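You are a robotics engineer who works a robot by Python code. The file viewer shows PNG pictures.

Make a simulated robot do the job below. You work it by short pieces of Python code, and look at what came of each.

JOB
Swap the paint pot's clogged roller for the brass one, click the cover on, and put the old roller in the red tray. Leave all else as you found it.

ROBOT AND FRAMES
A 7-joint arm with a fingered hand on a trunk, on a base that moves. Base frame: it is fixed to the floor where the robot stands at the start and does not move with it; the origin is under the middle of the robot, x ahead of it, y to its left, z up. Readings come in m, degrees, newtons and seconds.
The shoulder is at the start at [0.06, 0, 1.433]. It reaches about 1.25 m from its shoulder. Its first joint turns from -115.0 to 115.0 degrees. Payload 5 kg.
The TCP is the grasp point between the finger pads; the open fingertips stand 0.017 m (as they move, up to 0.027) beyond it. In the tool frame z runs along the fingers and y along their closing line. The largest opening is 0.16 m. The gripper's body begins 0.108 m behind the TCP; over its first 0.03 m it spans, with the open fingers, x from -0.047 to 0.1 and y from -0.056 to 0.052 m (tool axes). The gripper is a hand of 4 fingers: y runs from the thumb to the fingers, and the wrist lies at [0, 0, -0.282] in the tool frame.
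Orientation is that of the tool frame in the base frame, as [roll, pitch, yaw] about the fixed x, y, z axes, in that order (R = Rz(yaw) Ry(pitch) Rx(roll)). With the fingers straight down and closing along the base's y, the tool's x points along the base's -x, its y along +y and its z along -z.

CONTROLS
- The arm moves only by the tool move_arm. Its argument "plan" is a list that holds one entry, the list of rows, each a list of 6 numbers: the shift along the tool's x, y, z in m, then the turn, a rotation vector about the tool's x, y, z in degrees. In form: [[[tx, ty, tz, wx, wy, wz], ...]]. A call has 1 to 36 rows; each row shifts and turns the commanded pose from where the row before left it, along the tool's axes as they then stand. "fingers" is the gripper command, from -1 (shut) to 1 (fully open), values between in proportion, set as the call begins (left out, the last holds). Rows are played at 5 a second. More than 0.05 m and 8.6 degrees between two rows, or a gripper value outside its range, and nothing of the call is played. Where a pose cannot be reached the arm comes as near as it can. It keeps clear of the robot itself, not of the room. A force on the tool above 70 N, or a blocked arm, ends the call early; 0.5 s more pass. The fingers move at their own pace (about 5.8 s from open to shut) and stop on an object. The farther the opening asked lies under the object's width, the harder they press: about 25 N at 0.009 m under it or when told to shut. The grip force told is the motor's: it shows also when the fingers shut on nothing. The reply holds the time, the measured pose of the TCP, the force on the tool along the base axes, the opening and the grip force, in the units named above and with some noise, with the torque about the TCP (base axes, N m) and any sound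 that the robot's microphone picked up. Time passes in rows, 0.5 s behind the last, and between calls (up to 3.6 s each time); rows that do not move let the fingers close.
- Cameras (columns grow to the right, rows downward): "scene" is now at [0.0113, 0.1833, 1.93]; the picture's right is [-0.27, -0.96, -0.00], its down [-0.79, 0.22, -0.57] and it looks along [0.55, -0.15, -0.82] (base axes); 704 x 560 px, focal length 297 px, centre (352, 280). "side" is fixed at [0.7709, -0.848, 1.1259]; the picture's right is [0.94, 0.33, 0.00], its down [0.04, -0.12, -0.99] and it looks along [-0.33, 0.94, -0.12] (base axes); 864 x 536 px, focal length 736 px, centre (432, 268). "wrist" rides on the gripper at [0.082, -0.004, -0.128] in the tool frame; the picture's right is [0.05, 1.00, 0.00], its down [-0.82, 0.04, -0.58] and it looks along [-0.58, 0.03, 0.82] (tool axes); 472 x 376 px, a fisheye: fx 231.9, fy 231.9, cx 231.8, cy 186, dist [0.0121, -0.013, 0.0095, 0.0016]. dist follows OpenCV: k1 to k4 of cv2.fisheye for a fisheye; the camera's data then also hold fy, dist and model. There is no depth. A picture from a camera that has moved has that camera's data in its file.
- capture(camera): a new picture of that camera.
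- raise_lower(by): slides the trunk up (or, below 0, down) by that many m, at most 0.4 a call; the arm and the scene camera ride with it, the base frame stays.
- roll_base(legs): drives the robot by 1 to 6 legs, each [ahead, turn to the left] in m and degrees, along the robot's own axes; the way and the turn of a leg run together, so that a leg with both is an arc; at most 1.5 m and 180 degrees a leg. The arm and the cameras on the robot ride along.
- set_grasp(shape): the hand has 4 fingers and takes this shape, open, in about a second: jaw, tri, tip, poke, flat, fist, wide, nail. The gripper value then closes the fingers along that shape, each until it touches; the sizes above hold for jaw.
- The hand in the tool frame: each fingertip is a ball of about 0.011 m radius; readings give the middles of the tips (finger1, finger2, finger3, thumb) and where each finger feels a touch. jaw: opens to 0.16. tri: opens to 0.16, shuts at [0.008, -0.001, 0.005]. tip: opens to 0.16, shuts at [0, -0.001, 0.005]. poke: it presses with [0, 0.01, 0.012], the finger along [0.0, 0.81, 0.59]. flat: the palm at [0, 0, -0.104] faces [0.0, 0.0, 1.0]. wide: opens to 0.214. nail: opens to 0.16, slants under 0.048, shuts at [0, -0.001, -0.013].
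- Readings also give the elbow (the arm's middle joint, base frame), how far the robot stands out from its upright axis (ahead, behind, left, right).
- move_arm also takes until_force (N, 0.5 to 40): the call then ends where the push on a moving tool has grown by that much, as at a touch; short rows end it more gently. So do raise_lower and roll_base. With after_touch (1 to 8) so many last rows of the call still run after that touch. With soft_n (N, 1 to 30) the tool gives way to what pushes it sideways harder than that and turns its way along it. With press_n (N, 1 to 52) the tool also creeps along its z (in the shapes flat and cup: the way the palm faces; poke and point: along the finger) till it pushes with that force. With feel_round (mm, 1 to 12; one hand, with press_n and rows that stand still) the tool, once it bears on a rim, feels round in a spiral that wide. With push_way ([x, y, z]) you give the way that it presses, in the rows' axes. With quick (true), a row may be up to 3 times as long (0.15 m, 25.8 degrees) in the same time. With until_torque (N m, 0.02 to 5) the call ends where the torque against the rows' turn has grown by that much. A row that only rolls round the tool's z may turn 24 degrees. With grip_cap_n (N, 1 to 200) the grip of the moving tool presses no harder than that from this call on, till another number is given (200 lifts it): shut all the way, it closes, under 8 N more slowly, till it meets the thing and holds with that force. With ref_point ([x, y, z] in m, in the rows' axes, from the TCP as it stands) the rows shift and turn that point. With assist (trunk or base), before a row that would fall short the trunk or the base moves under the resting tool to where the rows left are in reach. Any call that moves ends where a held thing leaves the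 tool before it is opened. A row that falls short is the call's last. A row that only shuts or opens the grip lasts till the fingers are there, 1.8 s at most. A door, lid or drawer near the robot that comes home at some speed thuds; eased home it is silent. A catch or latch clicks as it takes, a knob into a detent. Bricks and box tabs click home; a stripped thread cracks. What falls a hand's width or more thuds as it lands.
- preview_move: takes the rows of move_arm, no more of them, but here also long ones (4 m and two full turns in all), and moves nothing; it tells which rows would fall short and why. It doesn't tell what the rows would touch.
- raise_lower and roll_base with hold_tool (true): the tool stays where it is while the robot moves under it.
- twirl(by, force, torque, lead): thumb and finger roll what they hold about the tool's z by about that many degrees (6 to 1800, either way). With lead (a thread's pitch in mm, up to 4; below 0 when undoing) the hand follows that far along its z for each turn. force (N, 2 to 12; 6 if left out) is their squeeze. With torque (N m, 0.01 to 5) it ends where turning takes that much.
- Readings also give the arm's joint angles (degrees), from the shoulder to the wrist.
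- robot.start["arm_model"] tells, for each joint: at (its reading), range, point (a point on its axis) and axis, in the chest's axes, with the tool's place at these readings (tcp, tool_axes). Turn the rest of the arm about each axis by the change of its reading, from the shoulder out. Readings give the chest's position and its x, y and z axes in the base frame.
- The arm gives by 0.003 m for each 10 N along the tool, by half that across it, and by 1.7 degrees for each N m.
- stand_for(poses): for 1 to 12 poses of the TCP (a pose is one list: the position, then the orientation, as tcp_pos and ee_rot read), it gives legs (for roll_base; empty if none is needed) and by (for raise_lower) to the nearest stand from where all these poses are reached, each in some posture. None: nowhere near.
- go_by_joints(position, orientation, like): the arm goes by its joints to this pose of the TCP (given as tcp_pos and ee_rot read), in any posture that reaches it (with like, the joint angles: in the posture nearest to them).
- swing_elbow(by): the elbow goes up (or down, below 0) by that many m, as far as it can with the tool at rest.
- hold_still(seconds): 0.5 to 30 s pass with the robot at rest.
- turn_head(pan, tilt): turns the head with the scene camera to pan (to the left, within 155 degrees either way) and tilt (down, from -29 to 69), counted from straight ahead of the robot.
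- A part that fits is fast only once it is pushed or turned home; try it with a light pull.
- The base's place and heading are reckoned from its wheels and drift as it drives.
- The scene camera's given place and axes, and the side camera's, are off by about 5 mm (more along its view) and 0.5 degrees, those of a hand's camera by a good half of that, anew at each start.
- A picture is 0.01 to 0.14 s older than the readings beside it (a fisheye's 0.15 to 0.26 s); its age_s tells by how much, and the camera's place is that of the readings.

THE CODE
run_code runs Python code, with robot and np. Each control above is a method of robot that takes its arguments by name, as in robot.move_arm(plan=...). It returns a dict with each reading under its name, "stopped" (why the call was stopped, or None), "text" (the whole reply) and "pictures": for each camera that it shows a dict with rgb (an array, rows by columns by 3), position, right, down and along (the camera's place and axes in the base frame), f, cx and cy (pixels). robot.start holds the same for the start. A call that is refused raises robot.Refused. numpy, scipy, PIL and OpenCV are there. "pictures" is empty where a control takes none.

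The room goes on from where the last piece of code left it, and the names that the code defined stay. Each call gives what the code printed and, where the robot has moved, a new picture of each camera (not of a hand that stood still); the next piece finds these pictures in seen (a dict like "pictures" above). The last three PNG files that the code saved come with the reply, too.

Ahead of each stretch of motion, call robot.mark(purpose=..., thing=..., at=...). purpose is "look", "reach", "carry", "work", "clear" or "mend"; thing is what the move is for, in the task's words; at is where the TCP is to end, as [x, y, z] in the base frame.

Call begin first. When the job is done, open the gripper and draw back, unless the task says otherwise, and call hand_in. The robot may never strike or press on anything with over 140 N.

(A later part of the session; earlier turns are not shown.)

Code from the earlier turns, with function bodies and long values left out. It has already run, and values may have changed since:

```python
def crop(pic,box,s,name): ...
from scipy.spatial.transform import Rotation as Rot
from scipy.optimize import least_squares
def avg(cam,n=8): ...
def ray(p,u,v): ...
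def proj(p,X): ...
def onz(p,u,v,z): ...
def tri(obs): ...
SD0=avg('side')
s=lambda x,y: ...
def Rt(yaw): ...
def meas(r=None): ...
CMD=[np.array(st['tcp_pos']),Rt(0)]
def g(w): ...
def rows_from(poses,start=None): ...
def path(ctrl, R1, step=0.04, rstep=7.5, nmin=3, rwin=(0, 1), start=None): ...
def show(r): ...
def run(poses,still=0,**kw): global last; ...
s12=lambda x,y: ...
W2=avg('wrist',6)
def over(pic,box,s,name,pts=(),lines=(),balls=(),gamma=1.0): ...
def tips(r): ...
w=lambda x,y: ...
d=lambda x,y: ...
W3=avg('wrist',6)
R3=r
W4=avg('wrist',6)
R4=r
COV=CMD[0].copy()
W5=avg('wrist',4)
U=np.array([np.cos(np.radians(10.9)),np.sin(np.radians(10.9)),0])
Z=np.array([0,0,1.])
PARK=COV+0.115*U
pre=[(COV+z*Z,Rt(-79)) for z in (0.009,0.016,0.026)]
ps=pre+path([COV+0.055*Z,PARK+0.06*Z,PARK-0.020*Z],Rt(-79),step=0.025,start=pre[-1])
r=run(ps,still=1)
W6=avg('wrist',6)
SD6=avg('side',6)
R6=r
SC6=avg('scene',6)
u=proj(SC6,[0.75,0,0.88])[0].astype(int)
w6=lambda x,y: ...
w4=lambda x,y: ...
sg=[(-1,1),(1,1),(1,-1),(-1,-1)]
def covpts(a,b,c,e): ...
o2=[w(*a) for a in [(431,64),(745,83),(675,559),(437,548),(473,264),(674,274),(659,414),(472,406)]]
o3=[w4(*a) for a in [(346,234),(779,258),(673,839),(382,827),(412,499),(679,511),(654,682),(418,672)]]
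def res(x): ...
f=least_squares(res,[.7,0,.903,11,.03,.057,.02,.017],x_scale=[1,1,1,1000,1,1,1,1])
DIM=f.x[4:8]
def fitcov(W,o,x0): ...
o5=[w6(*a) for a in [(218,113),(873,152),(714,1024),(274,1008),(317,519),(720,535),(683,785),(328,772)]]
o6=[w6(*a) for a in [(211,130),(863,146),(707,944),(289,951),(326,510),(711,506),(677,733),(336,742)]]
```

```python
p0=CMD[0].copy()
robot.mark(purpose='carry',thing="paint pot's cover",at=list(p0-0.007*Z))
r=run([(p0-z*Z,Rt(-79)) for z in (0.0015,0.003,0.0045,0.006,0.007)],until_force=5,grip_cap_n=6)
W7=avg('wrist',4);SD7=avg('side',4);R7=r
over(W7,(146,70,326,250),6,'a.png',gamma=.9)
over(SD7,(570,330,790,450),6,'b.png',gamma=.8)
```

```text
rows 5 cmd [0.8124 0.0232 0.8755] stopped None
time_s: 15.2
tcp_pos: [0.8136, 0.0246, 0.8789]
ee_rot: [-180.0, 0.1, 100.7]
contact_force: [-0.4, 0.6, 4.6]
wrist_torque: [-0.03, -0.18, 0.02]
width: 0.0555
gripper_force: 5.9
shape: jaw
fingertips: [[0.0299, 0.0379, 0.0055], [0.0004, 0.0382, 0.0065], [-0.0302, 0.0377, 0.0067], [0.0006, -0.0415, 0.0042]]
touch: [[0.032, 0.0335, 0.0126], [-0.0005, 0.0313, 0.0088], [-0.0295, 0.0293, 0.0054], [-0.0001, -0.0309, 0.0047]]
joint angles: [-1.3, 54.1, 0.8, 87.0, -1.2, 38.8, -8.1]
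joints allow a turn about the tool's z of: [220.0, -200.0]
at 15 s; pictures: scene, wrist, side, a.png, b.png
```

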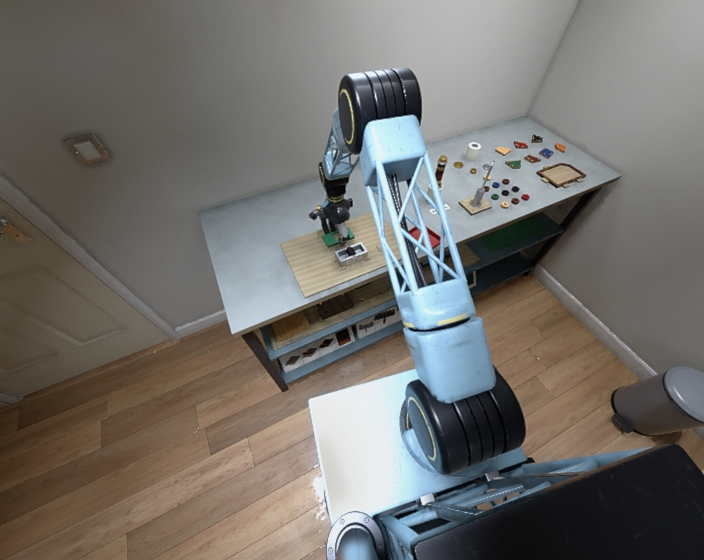

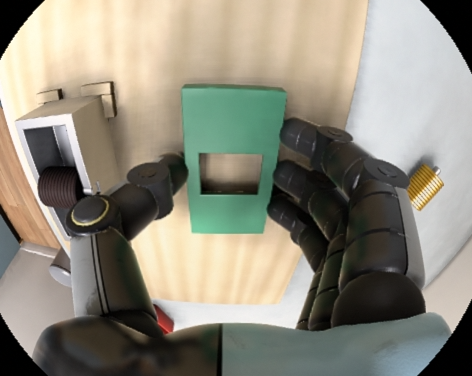

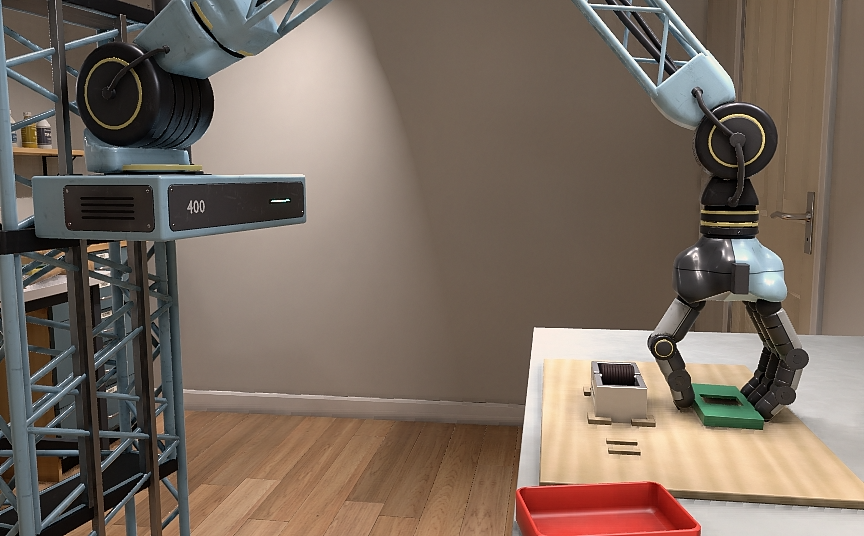

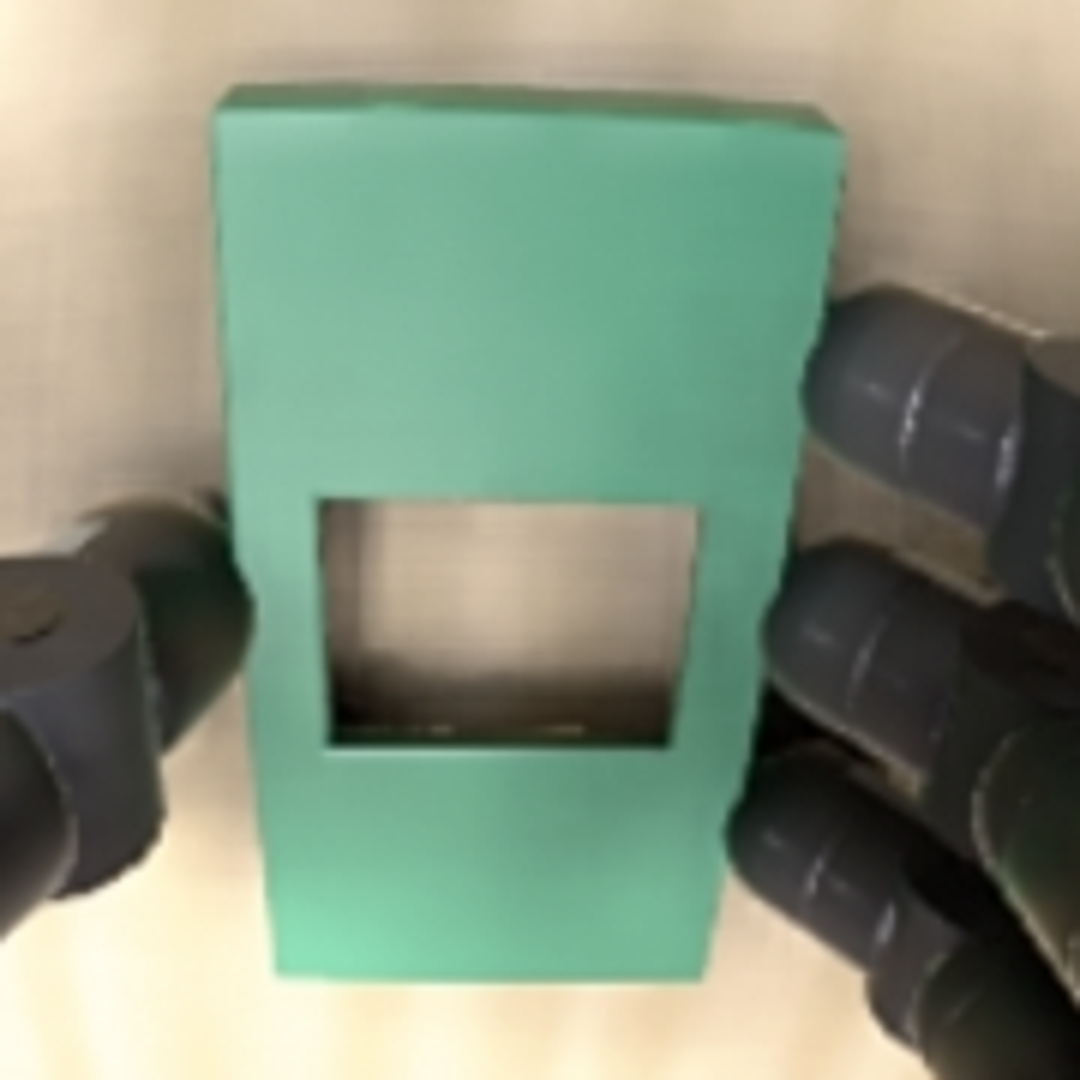

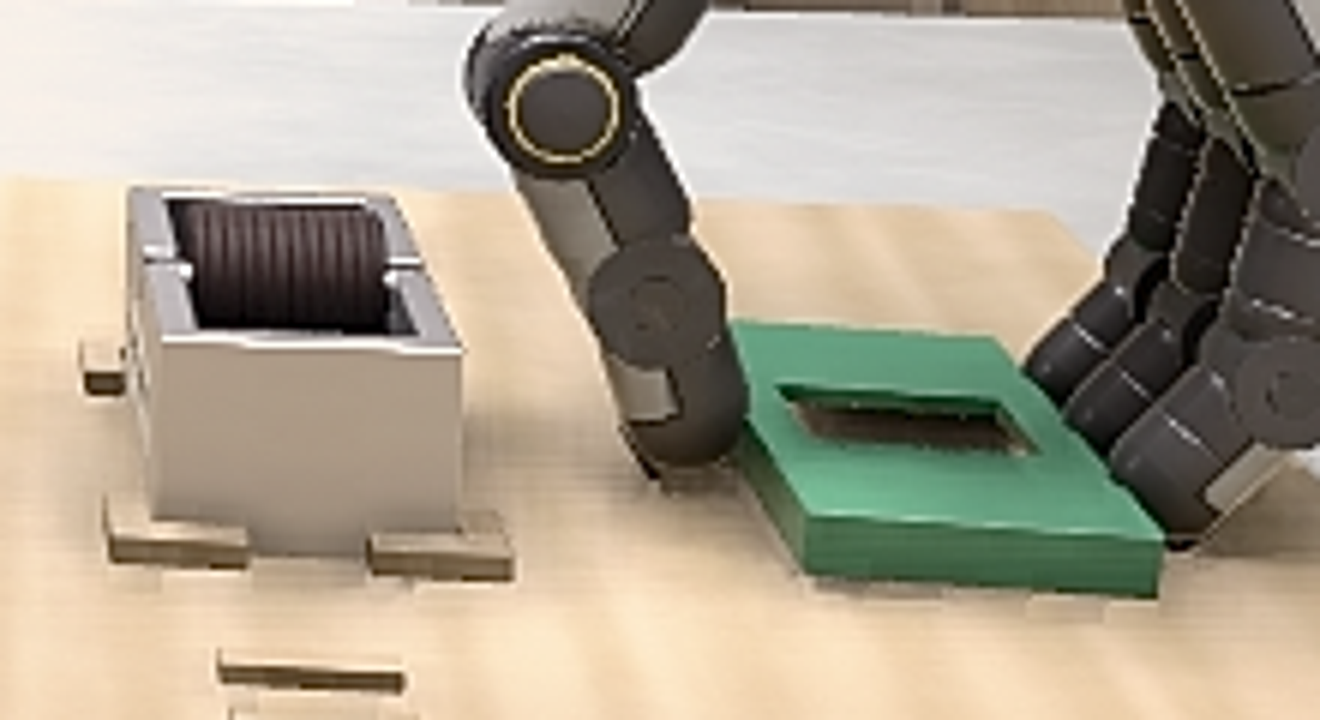

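```python
p0=CMD[0].copy()
tgt=p0-0.03*U; tgt[2]=0.955
robot.mark(purpose='clear',thing="paint pot's cover",at=list(tgt))
pre=[(p0+z*Z,Rt(-79)) for z in (0.0005,0.0015,0.003,0.008)]
ps=pre+path([p0+0.06*Z,tgt],Rt(-65),step=0.03,start=pre[-1],rwin=(0.4,1))
r=run(ps,fingers=g(0.075))
robot.mark(purpose='reach',thing="clogged roller",at=[0.6985,0.0015,0.94])
r=robot.set_grasp(shape='tip');last=r;show(r)
W8=avg('wrist',6);SD8=avg('side',6);R8=r
print(W8['position'])
over(W8,(0,30,330,280),4,'a.png',gamma=1)
over(SD8,(570,330,790,450),6,'b.png',gamma=.8)
```

```text
rows 9 cmd [0.783  0.0176 0.955 ] stopped None
time_s: 19.4
tcp_pos: [0.7835, 0.0172, 0.954]
ee_rot: [179.7, 0.2, 115.1]
contact_force: [0.9, 0.0, 0.5]
wrist_torque: [0.0, 0.04, 0.01]
width: 0.0756
gripper_force: 0.1
shape: jaw
fingertips: [[0.0309, 0.0483, 0.0063], [0.0005, 0.0485, 0.0071], [-0.0296, 0.0495, 0.0062], [-0.0002, -0.05, 0.0035]]
joint angles: [1.7, 45.4, 4.5, 93.4, -5.0, 41.2, -19.8]
joints allow a turn about the tool's z of: [240.0, -190.0]
time_s: 20.2
tcp_pos: [0.7835, 0.0173, 0.954]
ee_rot: [179.7, 0.1, 115.0]
contact_force: [-0.4, -0.2, -0.5]
wrist_torque: [0.02, -0.01, 0.0]
width: 0.1588
gripper_force: 0.0
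shape: tip
fingertips: [[0.0303, 0.121, -0.0121], [-0.0005, 0.0904, 0.0063], [-0.0297, 0.1212, -0.0106], [-0.0003, -0.0883, 0.0056]]
joint angles: [1.7, 45.5, 4.5, 93.3, -4.9, 41.3, -19.8]
[0.7448 0.0913 1.0808]
at 20 s; pictures: scene, wrist, side, a.png, b.png
```

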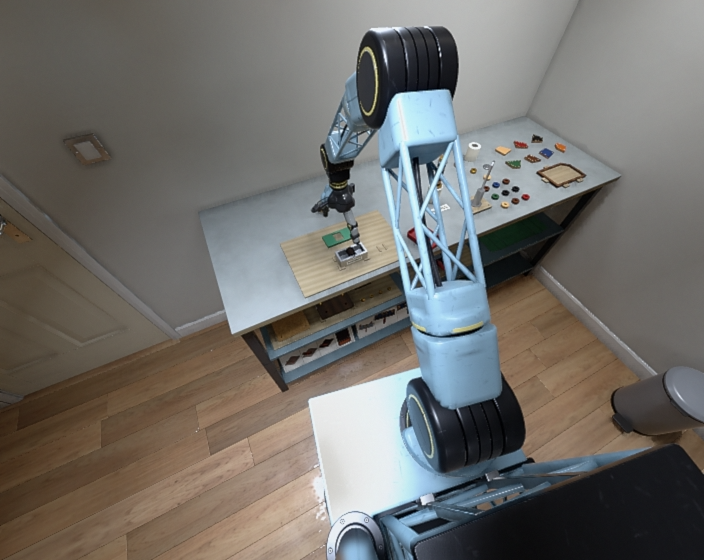

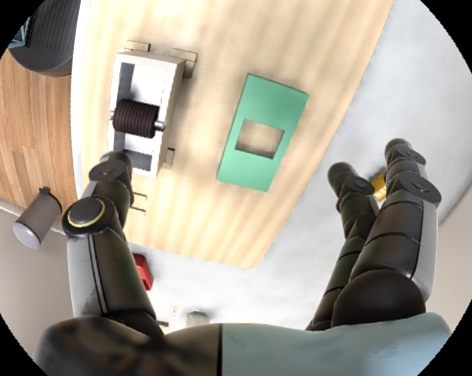

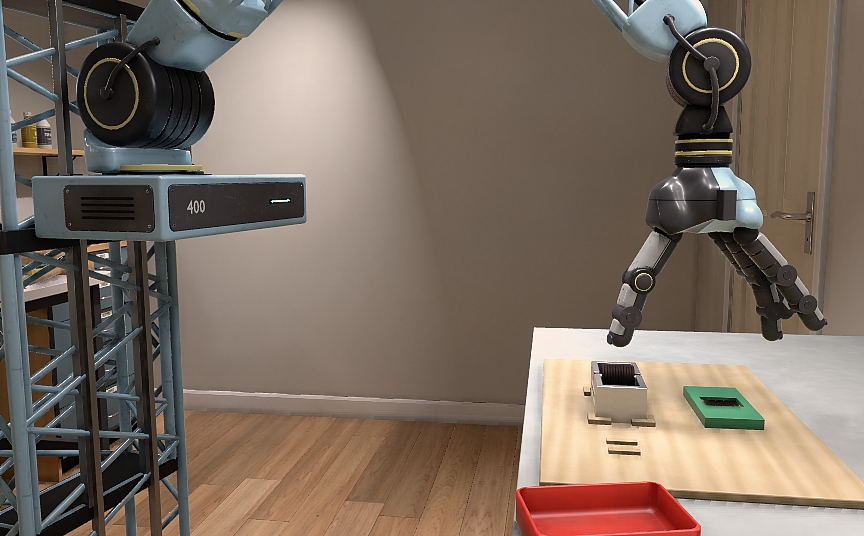

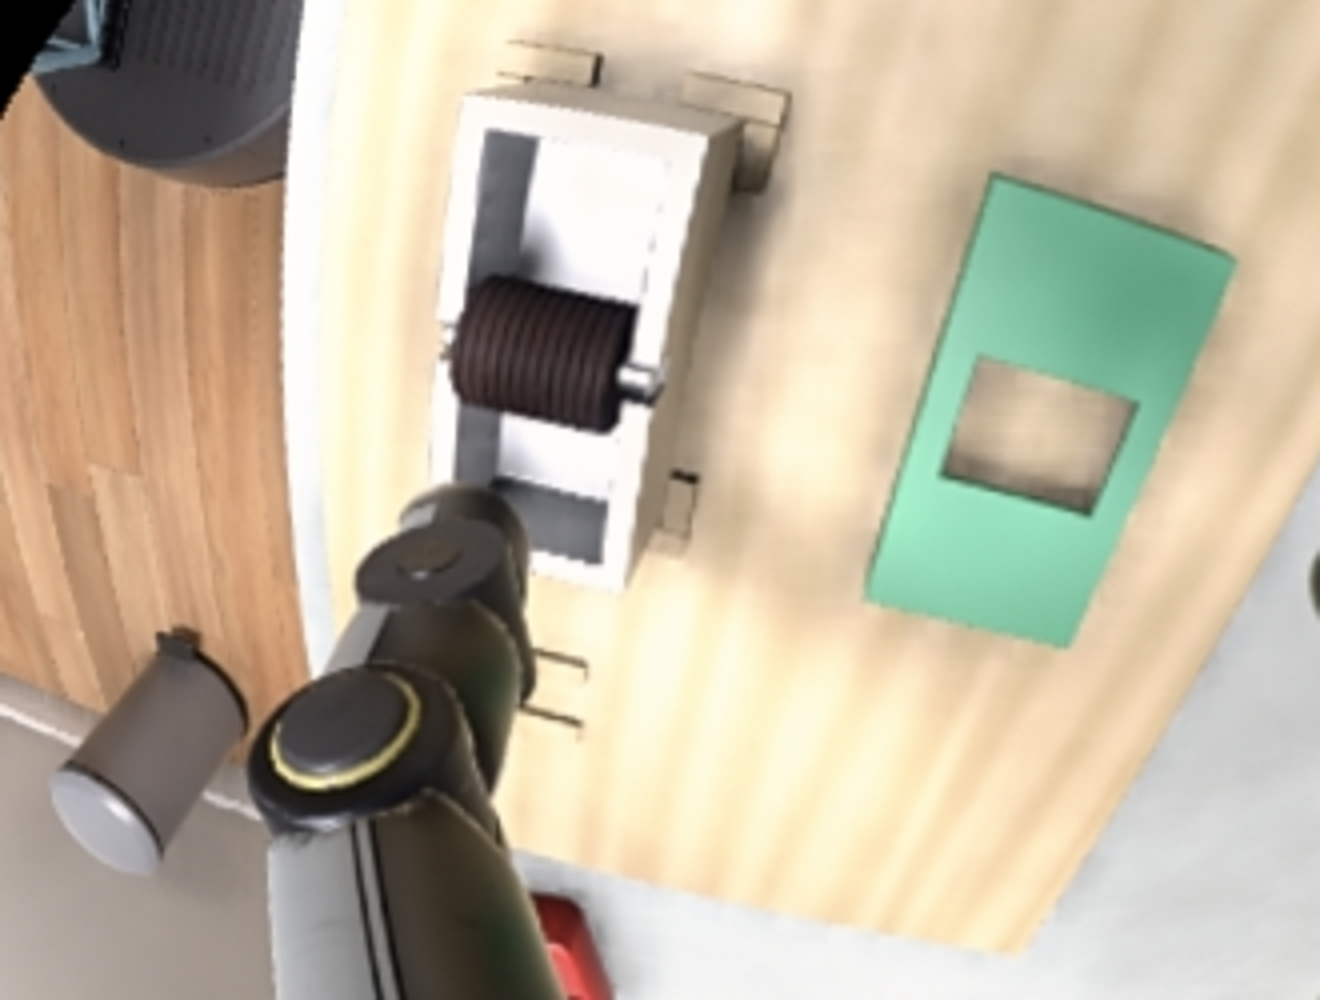

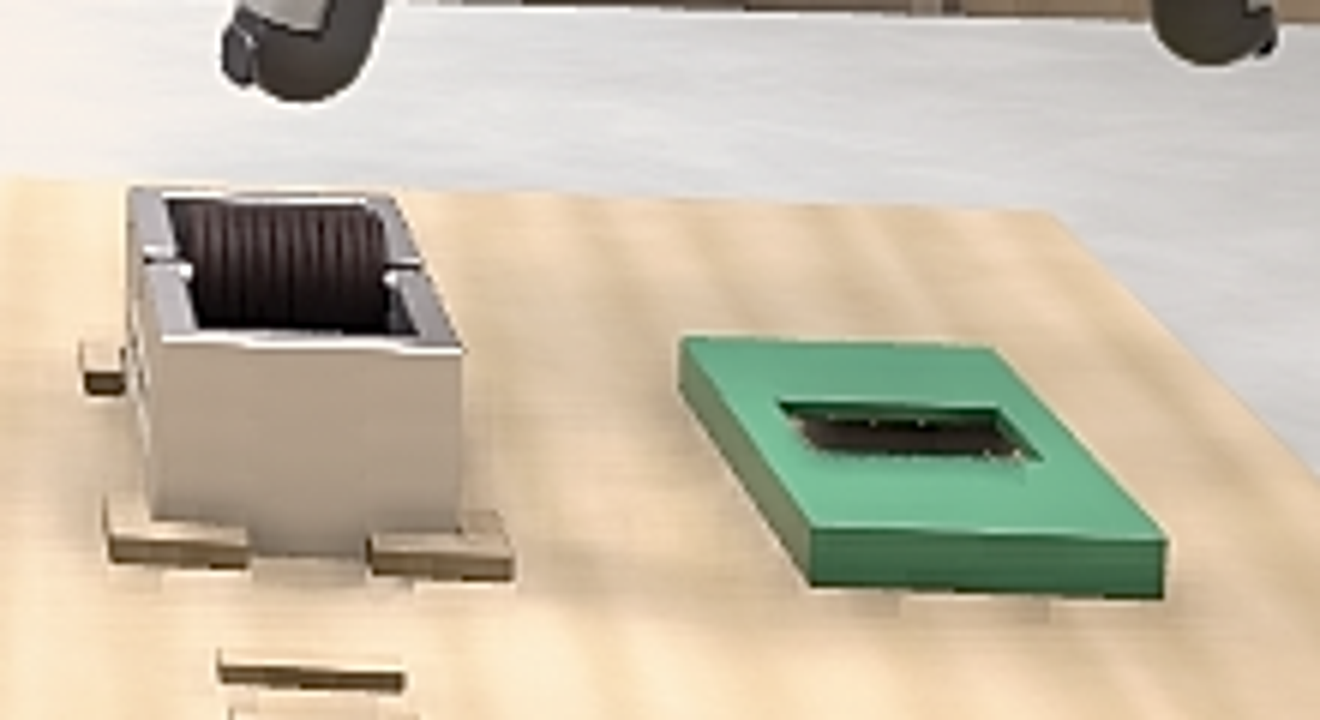

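```python
tgt=np.array([0.6985,0.0015,0.94])
robot.mark(purpose='reach',thing="clogged roller",at=list(tgt))
ps=path([[0.71,0.004,0.96],tgt],Rt(10.8),step=0.03,rstep=6,nmin=18)
r=run(ps,still=1,fingers=g(0.040))
W9=avg('wrist',8);SD9=avg('side',6);R9=r
print(W9['position'])
over(W9,(136,60,336,230),6,'a.png',gamma=1.3,balls=tips(r))
over(SD9,(560,290,700,440),7,'b.png',gamma=.8,balls=tips(r))
```

```text
rows 19 cmd [0.6985 0.0015 0.94  ] stopped None
time_s: 24.2
tcp_pos: [0.6994, 0.0029, 0.9406]
ee_rot: [-179.8, 0.0, -169.4]
contact_force: [0.3, -0.3, -0.7]
wrist_torque: [-0.01, 0.01, 0.02]
width: 0.0399
gripper_force: 0.1
shape: tip
fingertips: [[0.0298, 0.1212, -0.0108], [0.0003, 0.0297, 0.0063], [-0.0297, 0.1237, -0.015], [-0.0003, -0.0319, 0.0037]]
joint angles: [16.7, 42.2, 22.0, 107.5, -26.2, 35.2, -78.8]
joints allow a turn about the tool's z of: [320.0, -120.0]
[ 0.6194 -0.0171  1.0675]
at 24 s; pictures: scene, wrist, side, a.png, b.png
```

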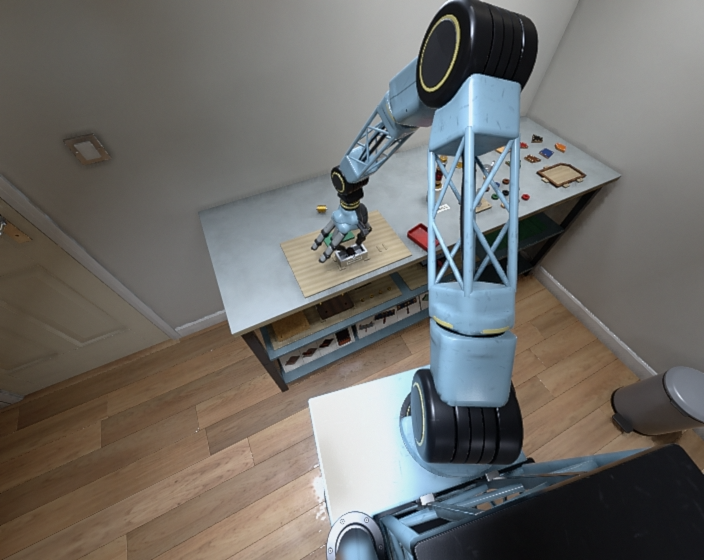

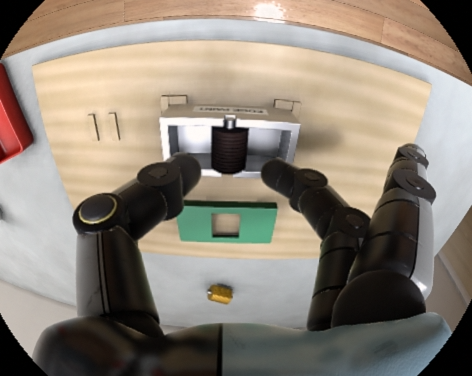

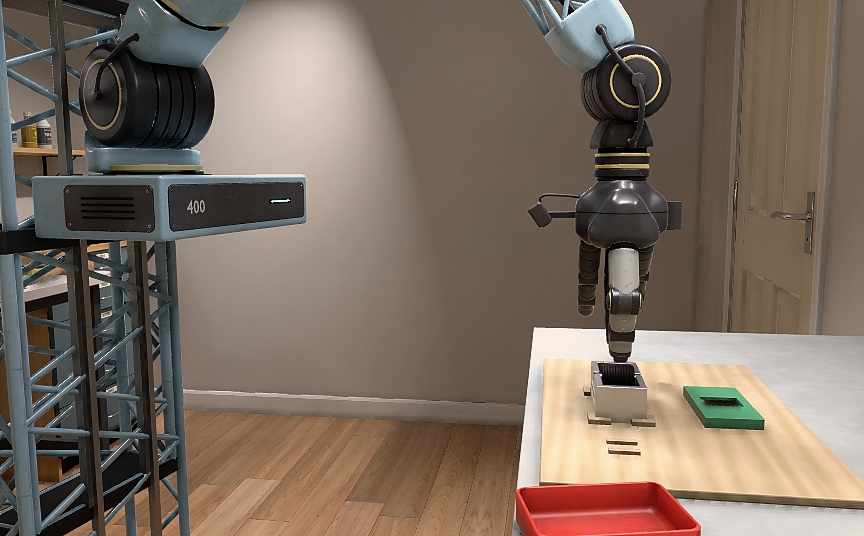

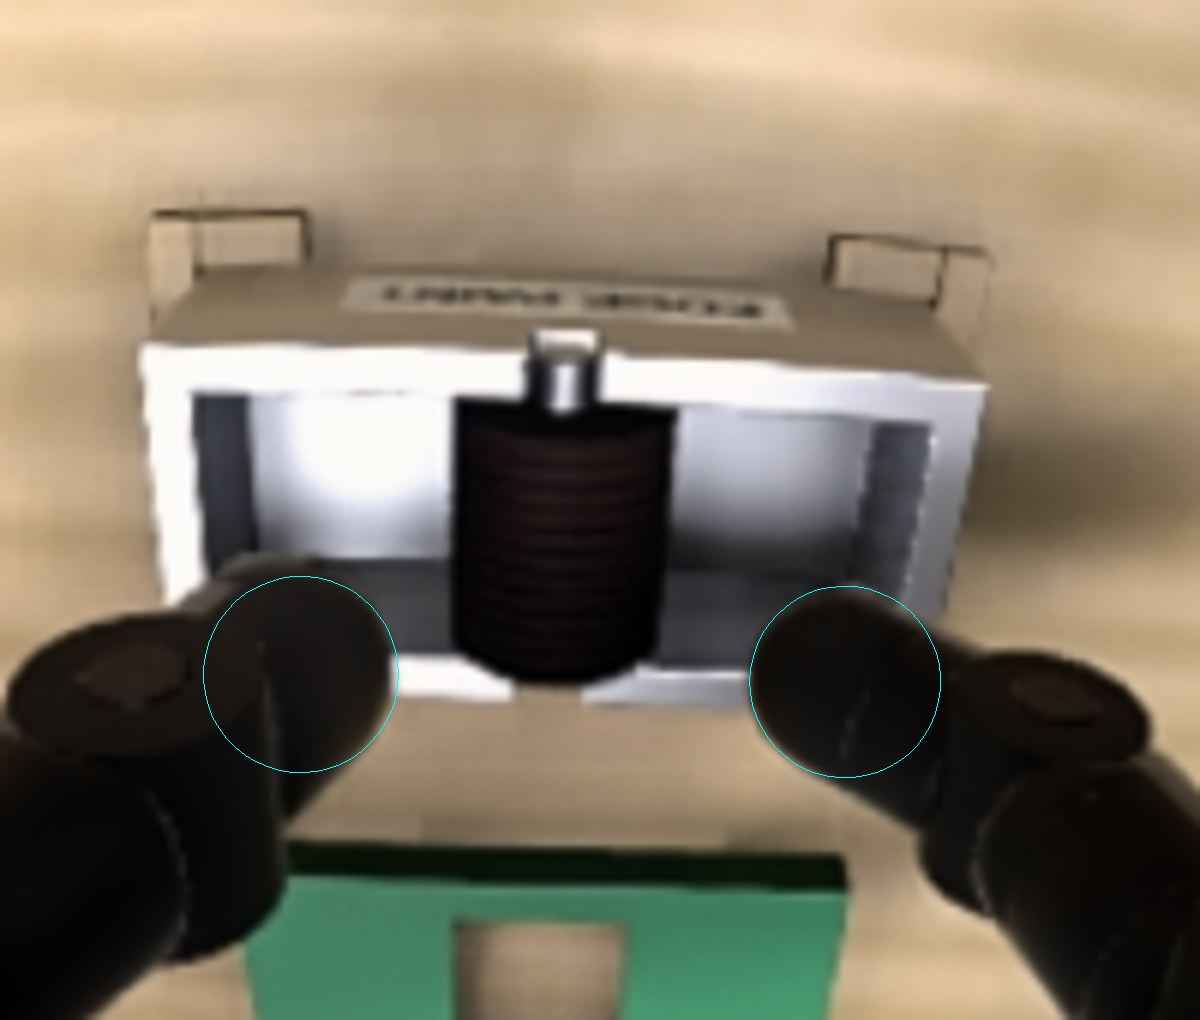

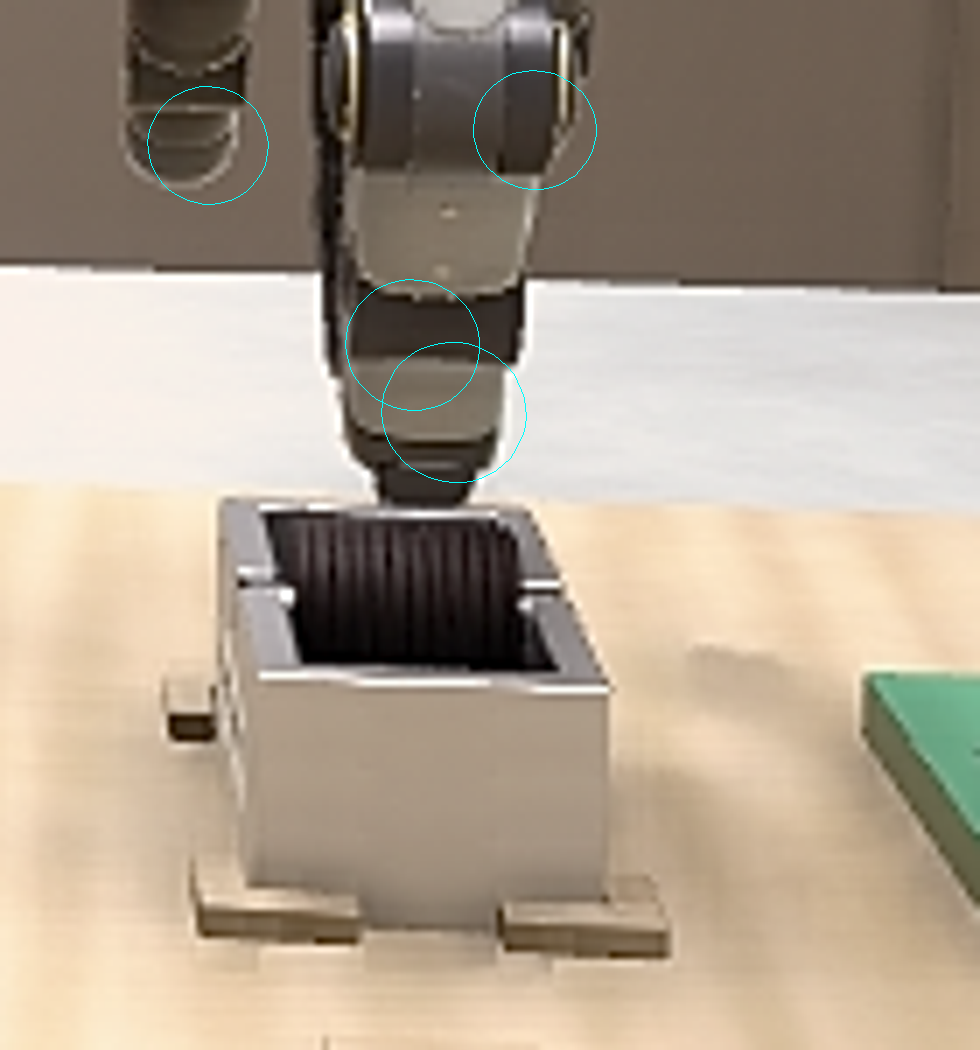

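```python
def C(x0,y0,s): return lambda x,y:(x0+x/s-.5,y0+y/s-.5)
def adj(p,c):
    q=dict(p); A=np.array([p['right'],p['down'],p['along']]).T
    q['position']=np.array(p['position'])+A@c[:3]; B=A@Rot.from_rotvec(c[3:6]).as_matrix()
    q['right'],q['down'],q['along']=B.T; return q
c8=C(0,30,4);c9=C(136,60,6);d9=C(560,290,7);d8=C(570,330,6)
OBS=[] # pic, cam, object, index, uv
def add(p,cam,ob,dct,cv=None):
    for i,a in dct.items(): OBS.append((p,cam,ob,i,np.array(cv(*a) if cv else a)))
add(W2,0,'cov',dict(enumerate(o2)));add(W3,0,'cov',dict(enumerate(o3)))
add(SD0,1,'cov',dict(enumerate([(199,155),(552,168),(636,353),(238,343)])),C(560,335,7))
add(W8,0,'pot',{0:(465,96),1:(708,135),2:(624,590),4:(485,127),6:(602,564)},c8)
add(W8,0,'park',dict(enumerate([(989,176),(1237,262),(1069,648),(870,600),(977,354),(1139,403),(1091,517),(940,476)])),c8)
add(W6,0,'pot',{0:(101,343),1:(323,314),4:(130,375),5:(297,358)},c8)
add(W9,0,'pot',{3:(141,344),0:(987,385),7:(192,393),4:(932,424),11:(527,352),8:(603,355),10:(513,700),9:(584,701)},c9)
add(W9,0,'park',{0:(850,893),7:(453,920),4:(628,924)},c9)
add(SD9,1,'pot',{0:(221,498),1:(526,508),2:(609,688),3:(258,675)},d9)
add(SD8,1,'park',{0:(682,338),1:(992,347),2:(1167,538),3:(812,528)},d8)
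def place(x,pts): return x[:3]+Rot.from_euler('z',x[3]).apply(pts)
def models(x):
    cv=covpts(*x[12:16]); pt=np.vstack([covpts(*x[16:20]),[[i*x[16],j*x[20],0] for i,j in sg]])
    return dict(cov=place(x[21:25],cv),pot=place(x[25:29],pt),park=place(x[29:33],cv))
def resB(x):
    M=models(x);out=[]
    for p,cam,ob,i,uv in OBS: out.append((proj(adj(p,x[6*cam:6*cam+6]),M[ob][i])[0]-uv)/0.4)
    return np.r_[np.ravel(out),x[:3]/.002,x[3:6]/.004,x[6:9]/.005,x[9:12]/.008]
x0=np.r_[np.zeros(12),DIM,.026,.053,.02,.047,.005,.6985,.0015,.905,.19,.6985,.0015,.9,.19,.812,.024,.873,.19]
f=least_squares(resB,x0);XB=f.x;sd=np.sqrt(np.diag(np.linalg.inv(f.jac.T@f.jac)))
for n,a,b in [('wrist',0,6),('side',6,12),('covdim',12,16),('potdim',16,21),('cov',21,25),('pot',25,29),('park',29,33)]: print(n,XB[a:b],sd[a:b])
print((f.fun[:-12]*.4).round(1)); print(np.degrees(XB[[24,28,32]]))
Wc=lambda p:adj(p,XB[:6]);Sc=lambda p:adj(p,XB[6:12])
def roller(c,ax,r=.015,h=.018,ra=.0035,ha=.0255):
    ax=np.array(ax)/np.linalg.norm(ax);e=np.cross(Z,ax);e/=np.linalg.norm(e);f=np.cross(ax,e);t=np.linspace(0,2*np.pi,25)[:,None]
    return [c+s*hh*ax+rr*(np.cos(t)*e+np.sin(t)*f) for s in(-1,1) for rr,hh in((r,h),(ra,ha))]
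M=models(XB);L=[M['pot'][[0,1,2,3,0]],M['pot'][[4,5,6,7,4]]]+roller(XB[25:28]-.005*Z,U)
over(Wc(W9),(156,90,316,200),7,'a.png',gamma=.7,balls=tips(R9),lines=L)
over(Sc(SD9),(570,300,670,430),8,'b.png',gamma=.7,balls=tips(R9),lines=L)
over(Wc(W8),(90,80,190,160),10,'c.png',gamma=.8,lines=L)
```

```text
wrist [ 0.0046 -0.0013 -0.0007 -0.006  -0.0123  0.0057] [0.0005 0.0012 0.0016 0.0017 0.0023 0.0027]
side [ 0.0042  0.0001 -0.002  -0.0027  0.001   0.0022] [0.0026 0.0025 0.0024 0.0022 0.0032 0.0029]
covdim [0.03   0.0585 0.0208 0.017 ] [0.0001 0.0002 0.0001 0.0001]
potdim [0.0264 0.0552 0.02   0.0488 0.005 ] [0.0001 0.0002 0.0002 0.0002 0.0002]
cov [0.7016 0.0002 0.902  0.1781] [0.0002 0.0003 0.0019 0.0033]
pot [0.7009 0.0016 0.8969 0.177 ] [0.0002 0.0002 0.0019 0.0033]
park [0.8146 0.0231 0.8695 0.2034] [0.0003 0.0003 0.002  0.0037]
[-0.1 -0.3 -0.2  0.  -0.5  0.6 -0.8  0.5  0.1 -0.1  0.3  0.3 -0.5  0.5
 -0.2  0.1 -0.2  0.2 -0.5 -0.   0.1 -0.5  0.4 -0.5  0.5 -0.   0.2  0.1
  0.2 -0.4  0.4 -0.5  0.3 -0.3  0.  -0.3  0.6  0.3 -0.1 -0.7  0.7 -0.2
  0.3  0.9  0.4  0.7  1.2  0.6  0.5  0.4  1.   0.8 -0.1 -0.3  0.3 -0.1
 -1.   0.1  0.4  0.3  0.3 -0.1  0.4  0.2 -0.1  0.4 -1.8  0.  -0.6 -0.5
 -1.  -0.  -0.2 -0.5  0.6  0.4 -0.7  0.1  0.4 -0.4 -0.5  0.2 -0.3  0.1
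  0.   0.2  0.2 -0.6 -0.3 -0.2  0.1 -0.8  0.1 -0.7  0.5 -0.6 -0.2  0.2
  0.4  0.5 -0.3  0.6 -0.4  0.3 -0.3 -0.2 -0.4  0.1  0.3  0.1  0.1 -0.6]
[10.2059 10.141  11.6536]
at 24 s; pictures: a.png, b.png, c.png
```

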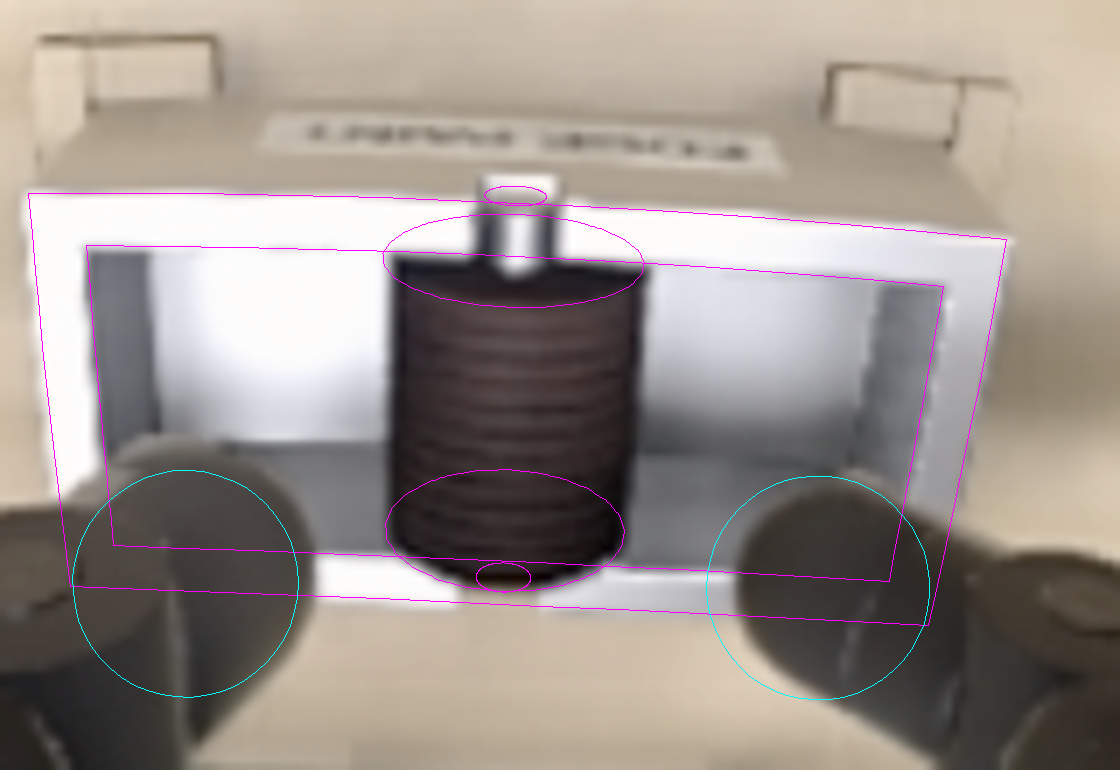

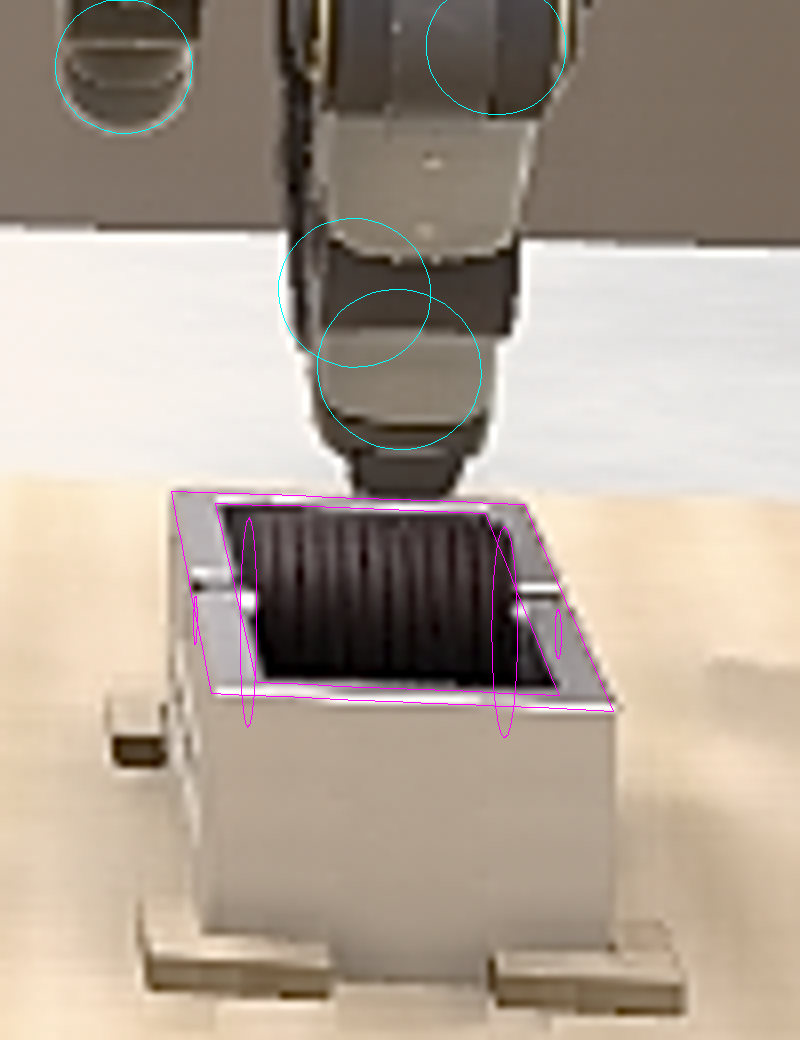

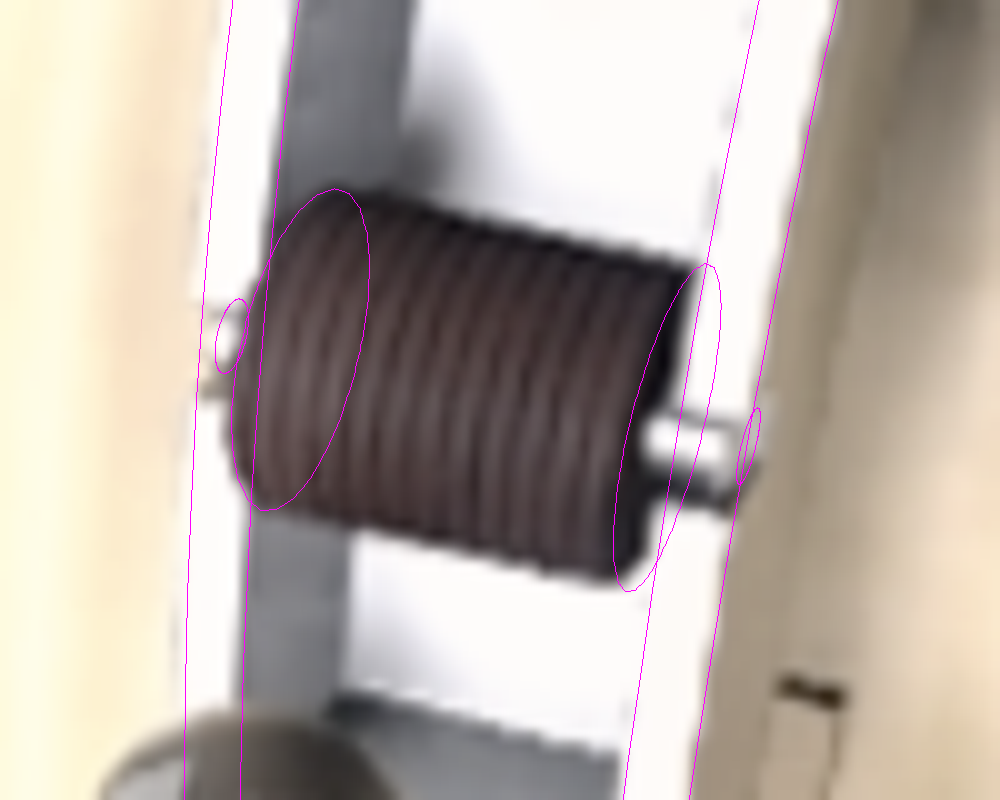

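```python
VIEWS=[W2,W3,W6,W8,W9]
def shifted(p,t):
    q=dict(p);q['position']=np.array(p['position'])+t;return q
def resB2(x):
    M=models(x);out=[];T=x[33:].reshape(-1,3)
    for p,cam,ob,i,uv in OBS:
        k=[j for j,v in enumerate(VIEWS) if v is p]
        q=adj(p,x[6*cam:6*cam+6]); q=shifted(q,T[k[0]]) if k else q
        out.append((proj(q,M[ob][i])[0]-uv)/0.4)
    p,R=meas(R4)
    e1=(R.inv().apply(x[21:24]-p-T[1])[1]+.0002)/.0003
    X=meas(R9)[0]-.005*Z
    e2=(proj(adj(W9,x[:6]),X)-proj(W9,X))[0]-[-.7,-.8]
    return np.r_[np.ravel(out),e1,e2/1.0,x[:3]/.002,x[3:6]/.004,x[6:9]/.005,x[9:12]/.008,x[33:]/.0008]
f=least_squares(resB2,np.r_[XB[:33],np.zeros(15)]);XB=f.x;sd=np.sqrt(np.diag(np.linalg.inv(f.jac.T@f.jac)))
for n,a,b in [('wrist',0,6),('side',6,12),('covdim',12,16),('potdim',16,21),('cov',21,25),('pot',25,29),('park',29,33)]: print(n,XB[a:b],sd[a:b])
print(XB[33:].reshape(-1,3)); print((f.fun[:2*len(OBS)]*.4).round(1),f.fun[2*len(OBS):][:3]); print(np.degrees(XB[[24,28,32]]))
print('pot in W9 frame',XB[25:28]-XB[-3:], meas(R9)[1].inv().apply(XB[25:28]-XB[-3:]-meas(R9)[0]))
for Wi,Ri in ((W3,R3),(W4,R4),(W6,R6),(W8,R8),(W9,R9)):
    p,R=meas(Ri);print(R.inv().apply(Wi['position']-p),R.inv().apply(Wi['right']),Ri['robot x, y, heading'],Ri['chest position'])
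M=models(XB);L=[M['pot'][[0,1,2,3,0]],M['pot'][[4,5,6,7,4]]]+roller(XB[25:28]-.005*Z,U)
over(shifted(Wc(W9),XB[-3:]),(156,90,316,200),7,'a.png',gamma=.7,balls=tips(R9)+XB[-3:],lines=L)
over(Sc(SD9),(570,300,670,430),8,'b.png',gamma=.7,balls=tips(R9),lines=L)
```

```text
wrist [ 0.0012  0.0003 -0.0004 -0.0004 -0.0073 -0.0006] [0.0005 0.0007 0.0014 0.0024 0.0027 0.0029]
side [ 0.0079 -0.0024 -0.0027 -0.0038 -0.0052  0.0043] [0.0029 0.0023 0.0037 0.0022 0.0033 0.0032]
covdim [0.0299 0.058  0.0207 0.0168] [0.0002 0.0003 0.0001 0.0001]
potdim [0.0261 0.0546 0.0197 0.0483 0.0049] [0.0002 0.0003 0.0002 0.0003 0.0002]
cov [ 0.6995 -0.0005  0.9029  0.1858] [0.0005 0.0008 0.0013 0.0034]
pot [ 0.6994 -0.0003  0.8989  0.1877] [0.0005 0.0006 0.0014 0.0035]
park [0.8125 0.0216 0.8707 0.2105] [0.0006 0.0007 0.0014 0.0038]
[[ 0.0002 -0.      0.0004]
 [ 0.0005  0.     -0.0006]
 [-0.0002 -0.      0.0015]
 [ 0.0006 -0.0007 -0.    ]
 [-0.0013  0.0006 -0.0013]]
[ 0.3 -0.2 -0.1  0.1 -0.3  0.3 -0.6  0.2  0.4 -0.3  0.4  0.1 -0.3  0.2
  0.1 -0.2 -0.5  0.2 -0.4 -0.1  0.2  0.   0.1 -0.1  0.2  0.   0.2  0.2
  0.2 -0.2  0.1 -0.3  0.1  0.  -0.3 -0.1  0.2  0.4 -0.2 -0.4  0.1 -0.6
 -0.5  0.3 -0.1  0.3  0.7  0.1 -0.2 -0.   0.8  0.7 -0.4 -0.3  0.2 -0.2
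 -1.2 -0.1  0.3  0.1  0.1 -0.2  0.3 -0.  -0.3  0.1 -0.8  0.4  0.1 -0.2
 -0.   0.2  0.5 -0.3  0.2  0.4 -0.2 -0.2  0.  -0.3  0.   0.1 -0.3 -0.1
  0.1 -0.   0.3 -0.2 -0.1  0.2  0.  -0.2 -0.2 -0.   0.2  0.  -0.   0.
  0.2  0.1 -0.2  0.1  0.2 -0.  -0.2  0.  -0.4  0.2  0.3  0.1  0.2 -0.4] [0.9316 0.5596 0.2952]
[10.6451 10.7564 12.0615]
pot in W9 frame [ 0.7007 -0.001   0.9002] [-0.0005 -0.0039  0.0404]
[ 0.0824 -0.0039 -0.128 ] [ 0.0503  0.9987 -0.0003] [0.0049, -0.0017, 0.2] [-0.001, -0.0001, 1.2312]
[ 0.0824 -0.0039 -0.128 ] [ 0.0499  0.9988 -0.0005] [0.0049, -0.0017, 0.2] [-0.001, -0.0001, 1.2312]
[ 0.0817 -0.0065 -0.1273] [ 0.0513  0.9987 -0.0028] [0.0049, -0.0017, 0.2] [-0.0013, -0.0001, 1.2313]
[ 0.0832 -0.0031 -0.127 ] [0.0513 0.9986 0.0033] [0.0049, -0.0017, 0.2] [-0.0011, -0.0001, 1.2312]
[ 0.0823 -0.0054 -0.1269] [ 0.053   0.9986 -0.0007] [0.0049, -0.0017, 0.2] [-0.0011, -0.0001, 1.2312]
at 24 s; pictures: a.png, b.png
```

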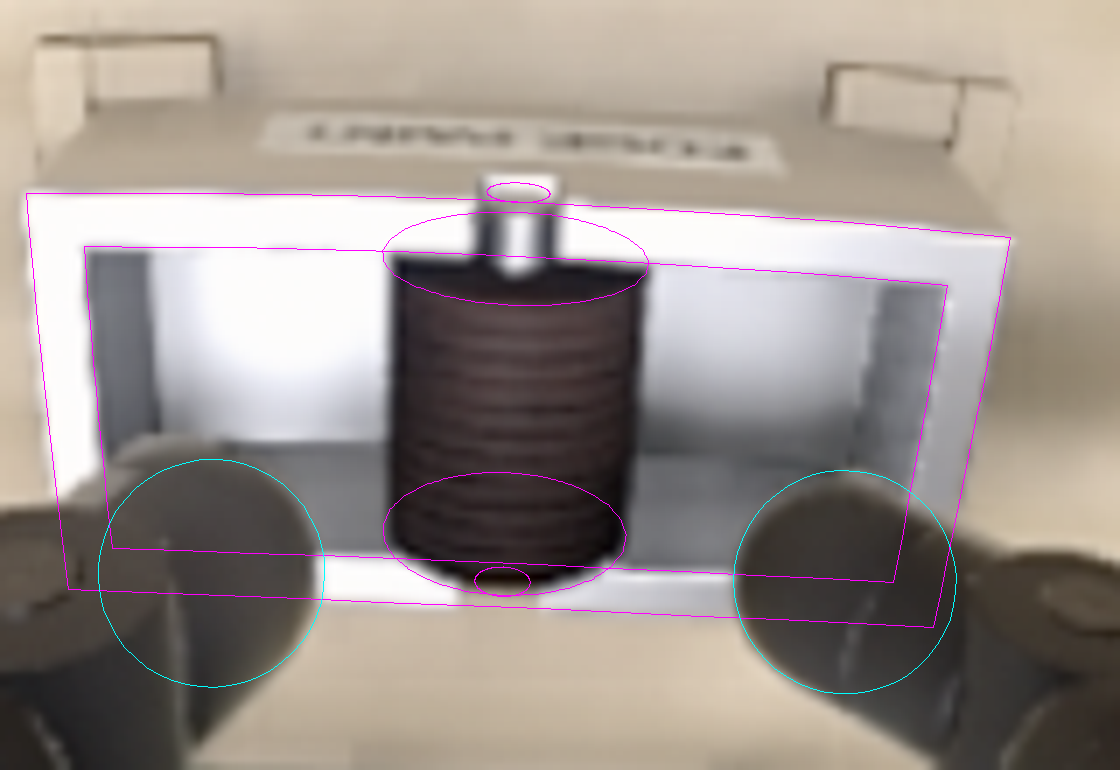

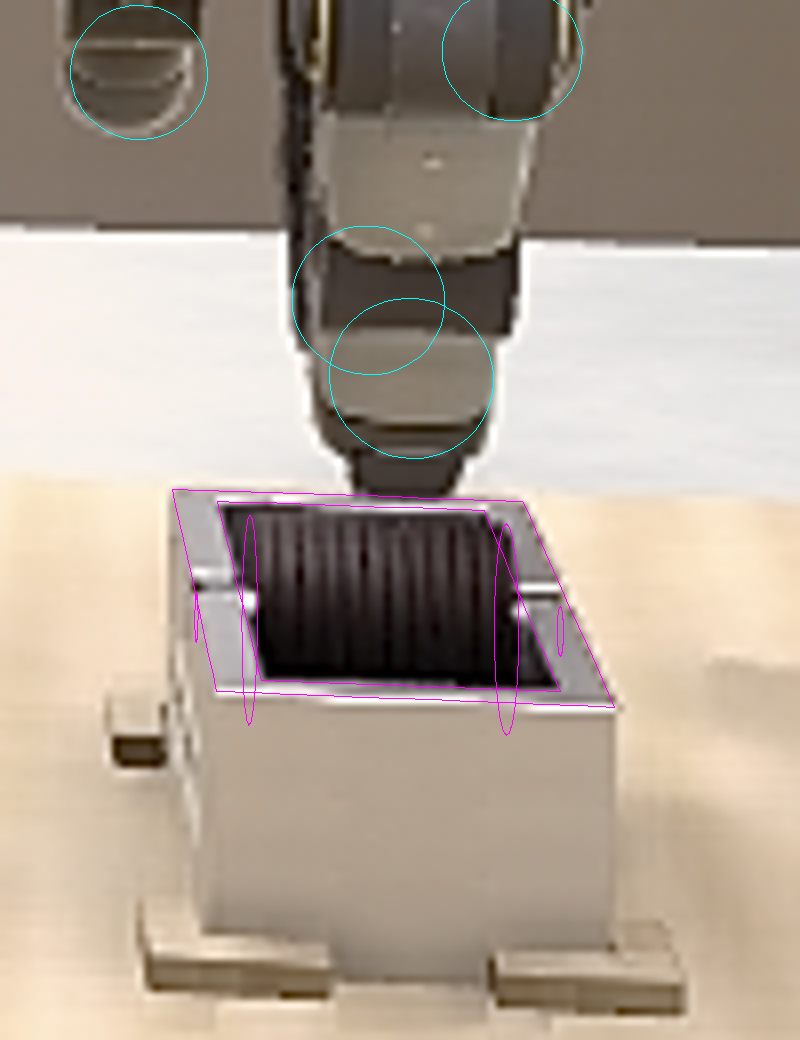

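```python
p_,R_=meas(R4);CAMP=R_.inv().apply(W4['position']-p_);CAMR=R_.inv()*Rot.from_matrix(np.array([W4['right'],W4['down'],W4['along']]).T)
def tcp_of(W):
    R=Rot.from_matrix(np.array([W['right'],W['down'],W['along']]).T)*CAMR.inv(); return np.array(W['position'])-R.apply(CAMP),R
print(tcp_of(W9)[0],tcp_of(seen['wrist'])[0])
G=np.array([0.6998,-0.0008,0.9008])
robot.mark(purpose='reach',thing="clogged roller",at=list(G))
ps=path([G+0.025*Z,G+0.014*Z],Rt(10.9),step=0.010)
r=run(ps,still=1,fingers=g(0.035))
W10=avg('wrist',8);SD10=avg('side',6);R10=r
print(tcp_of(W10)[0])
L=[M['pot'][[0,1,2,3,0]],M['pot'][[4,5,6,7,4]]]+roller(XB[25:28]-.0042*Z,U,r=.014)
over(shifted(Wc(W10),XB[-3:]),(146,100,326,220),6,'a.png',gamma=.7,lines=L)
over(Sc(SD10),(570,300,670,430),8,'b.png',gamma=.7,balls=tips(R10),lines=L)
```

```text
[0.6999 0.0017 0.9396] [0.6999 0.0017 0.9396]
rows 5 cmd [ 0.6998 -0.0008  0.9148] stopped None
time_s: 25.4
tcp_pos: [0.7006, -0.0002, 0.9149]
ee_rot: [-179.9, -0.1, -169.4]
contact_force: [0.1, 0.3, -0.1]
wrist_torque: [0.01, 0.01, 0.0]
width: 0.0351
gripper_force: 0.0
shape: tip
fingertips: [[0.0295, 0.1251, -0.015], [-0.0002, 0.0281, 0.006], [-0.0295, 0.1251, -0.0147], [0.0002, -0.0312, 0.0043]]
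joint angles: [15.9, 44.5, 20.7, 107.1, -27.2, 33.2, -78.1]
joints allow a turn about the tool's z of: [320.0, -120.0]
[ 0.701  -0.0007  0.9127]
at 25 s; pictures: scene, wrist, side, a.png, b.png
```

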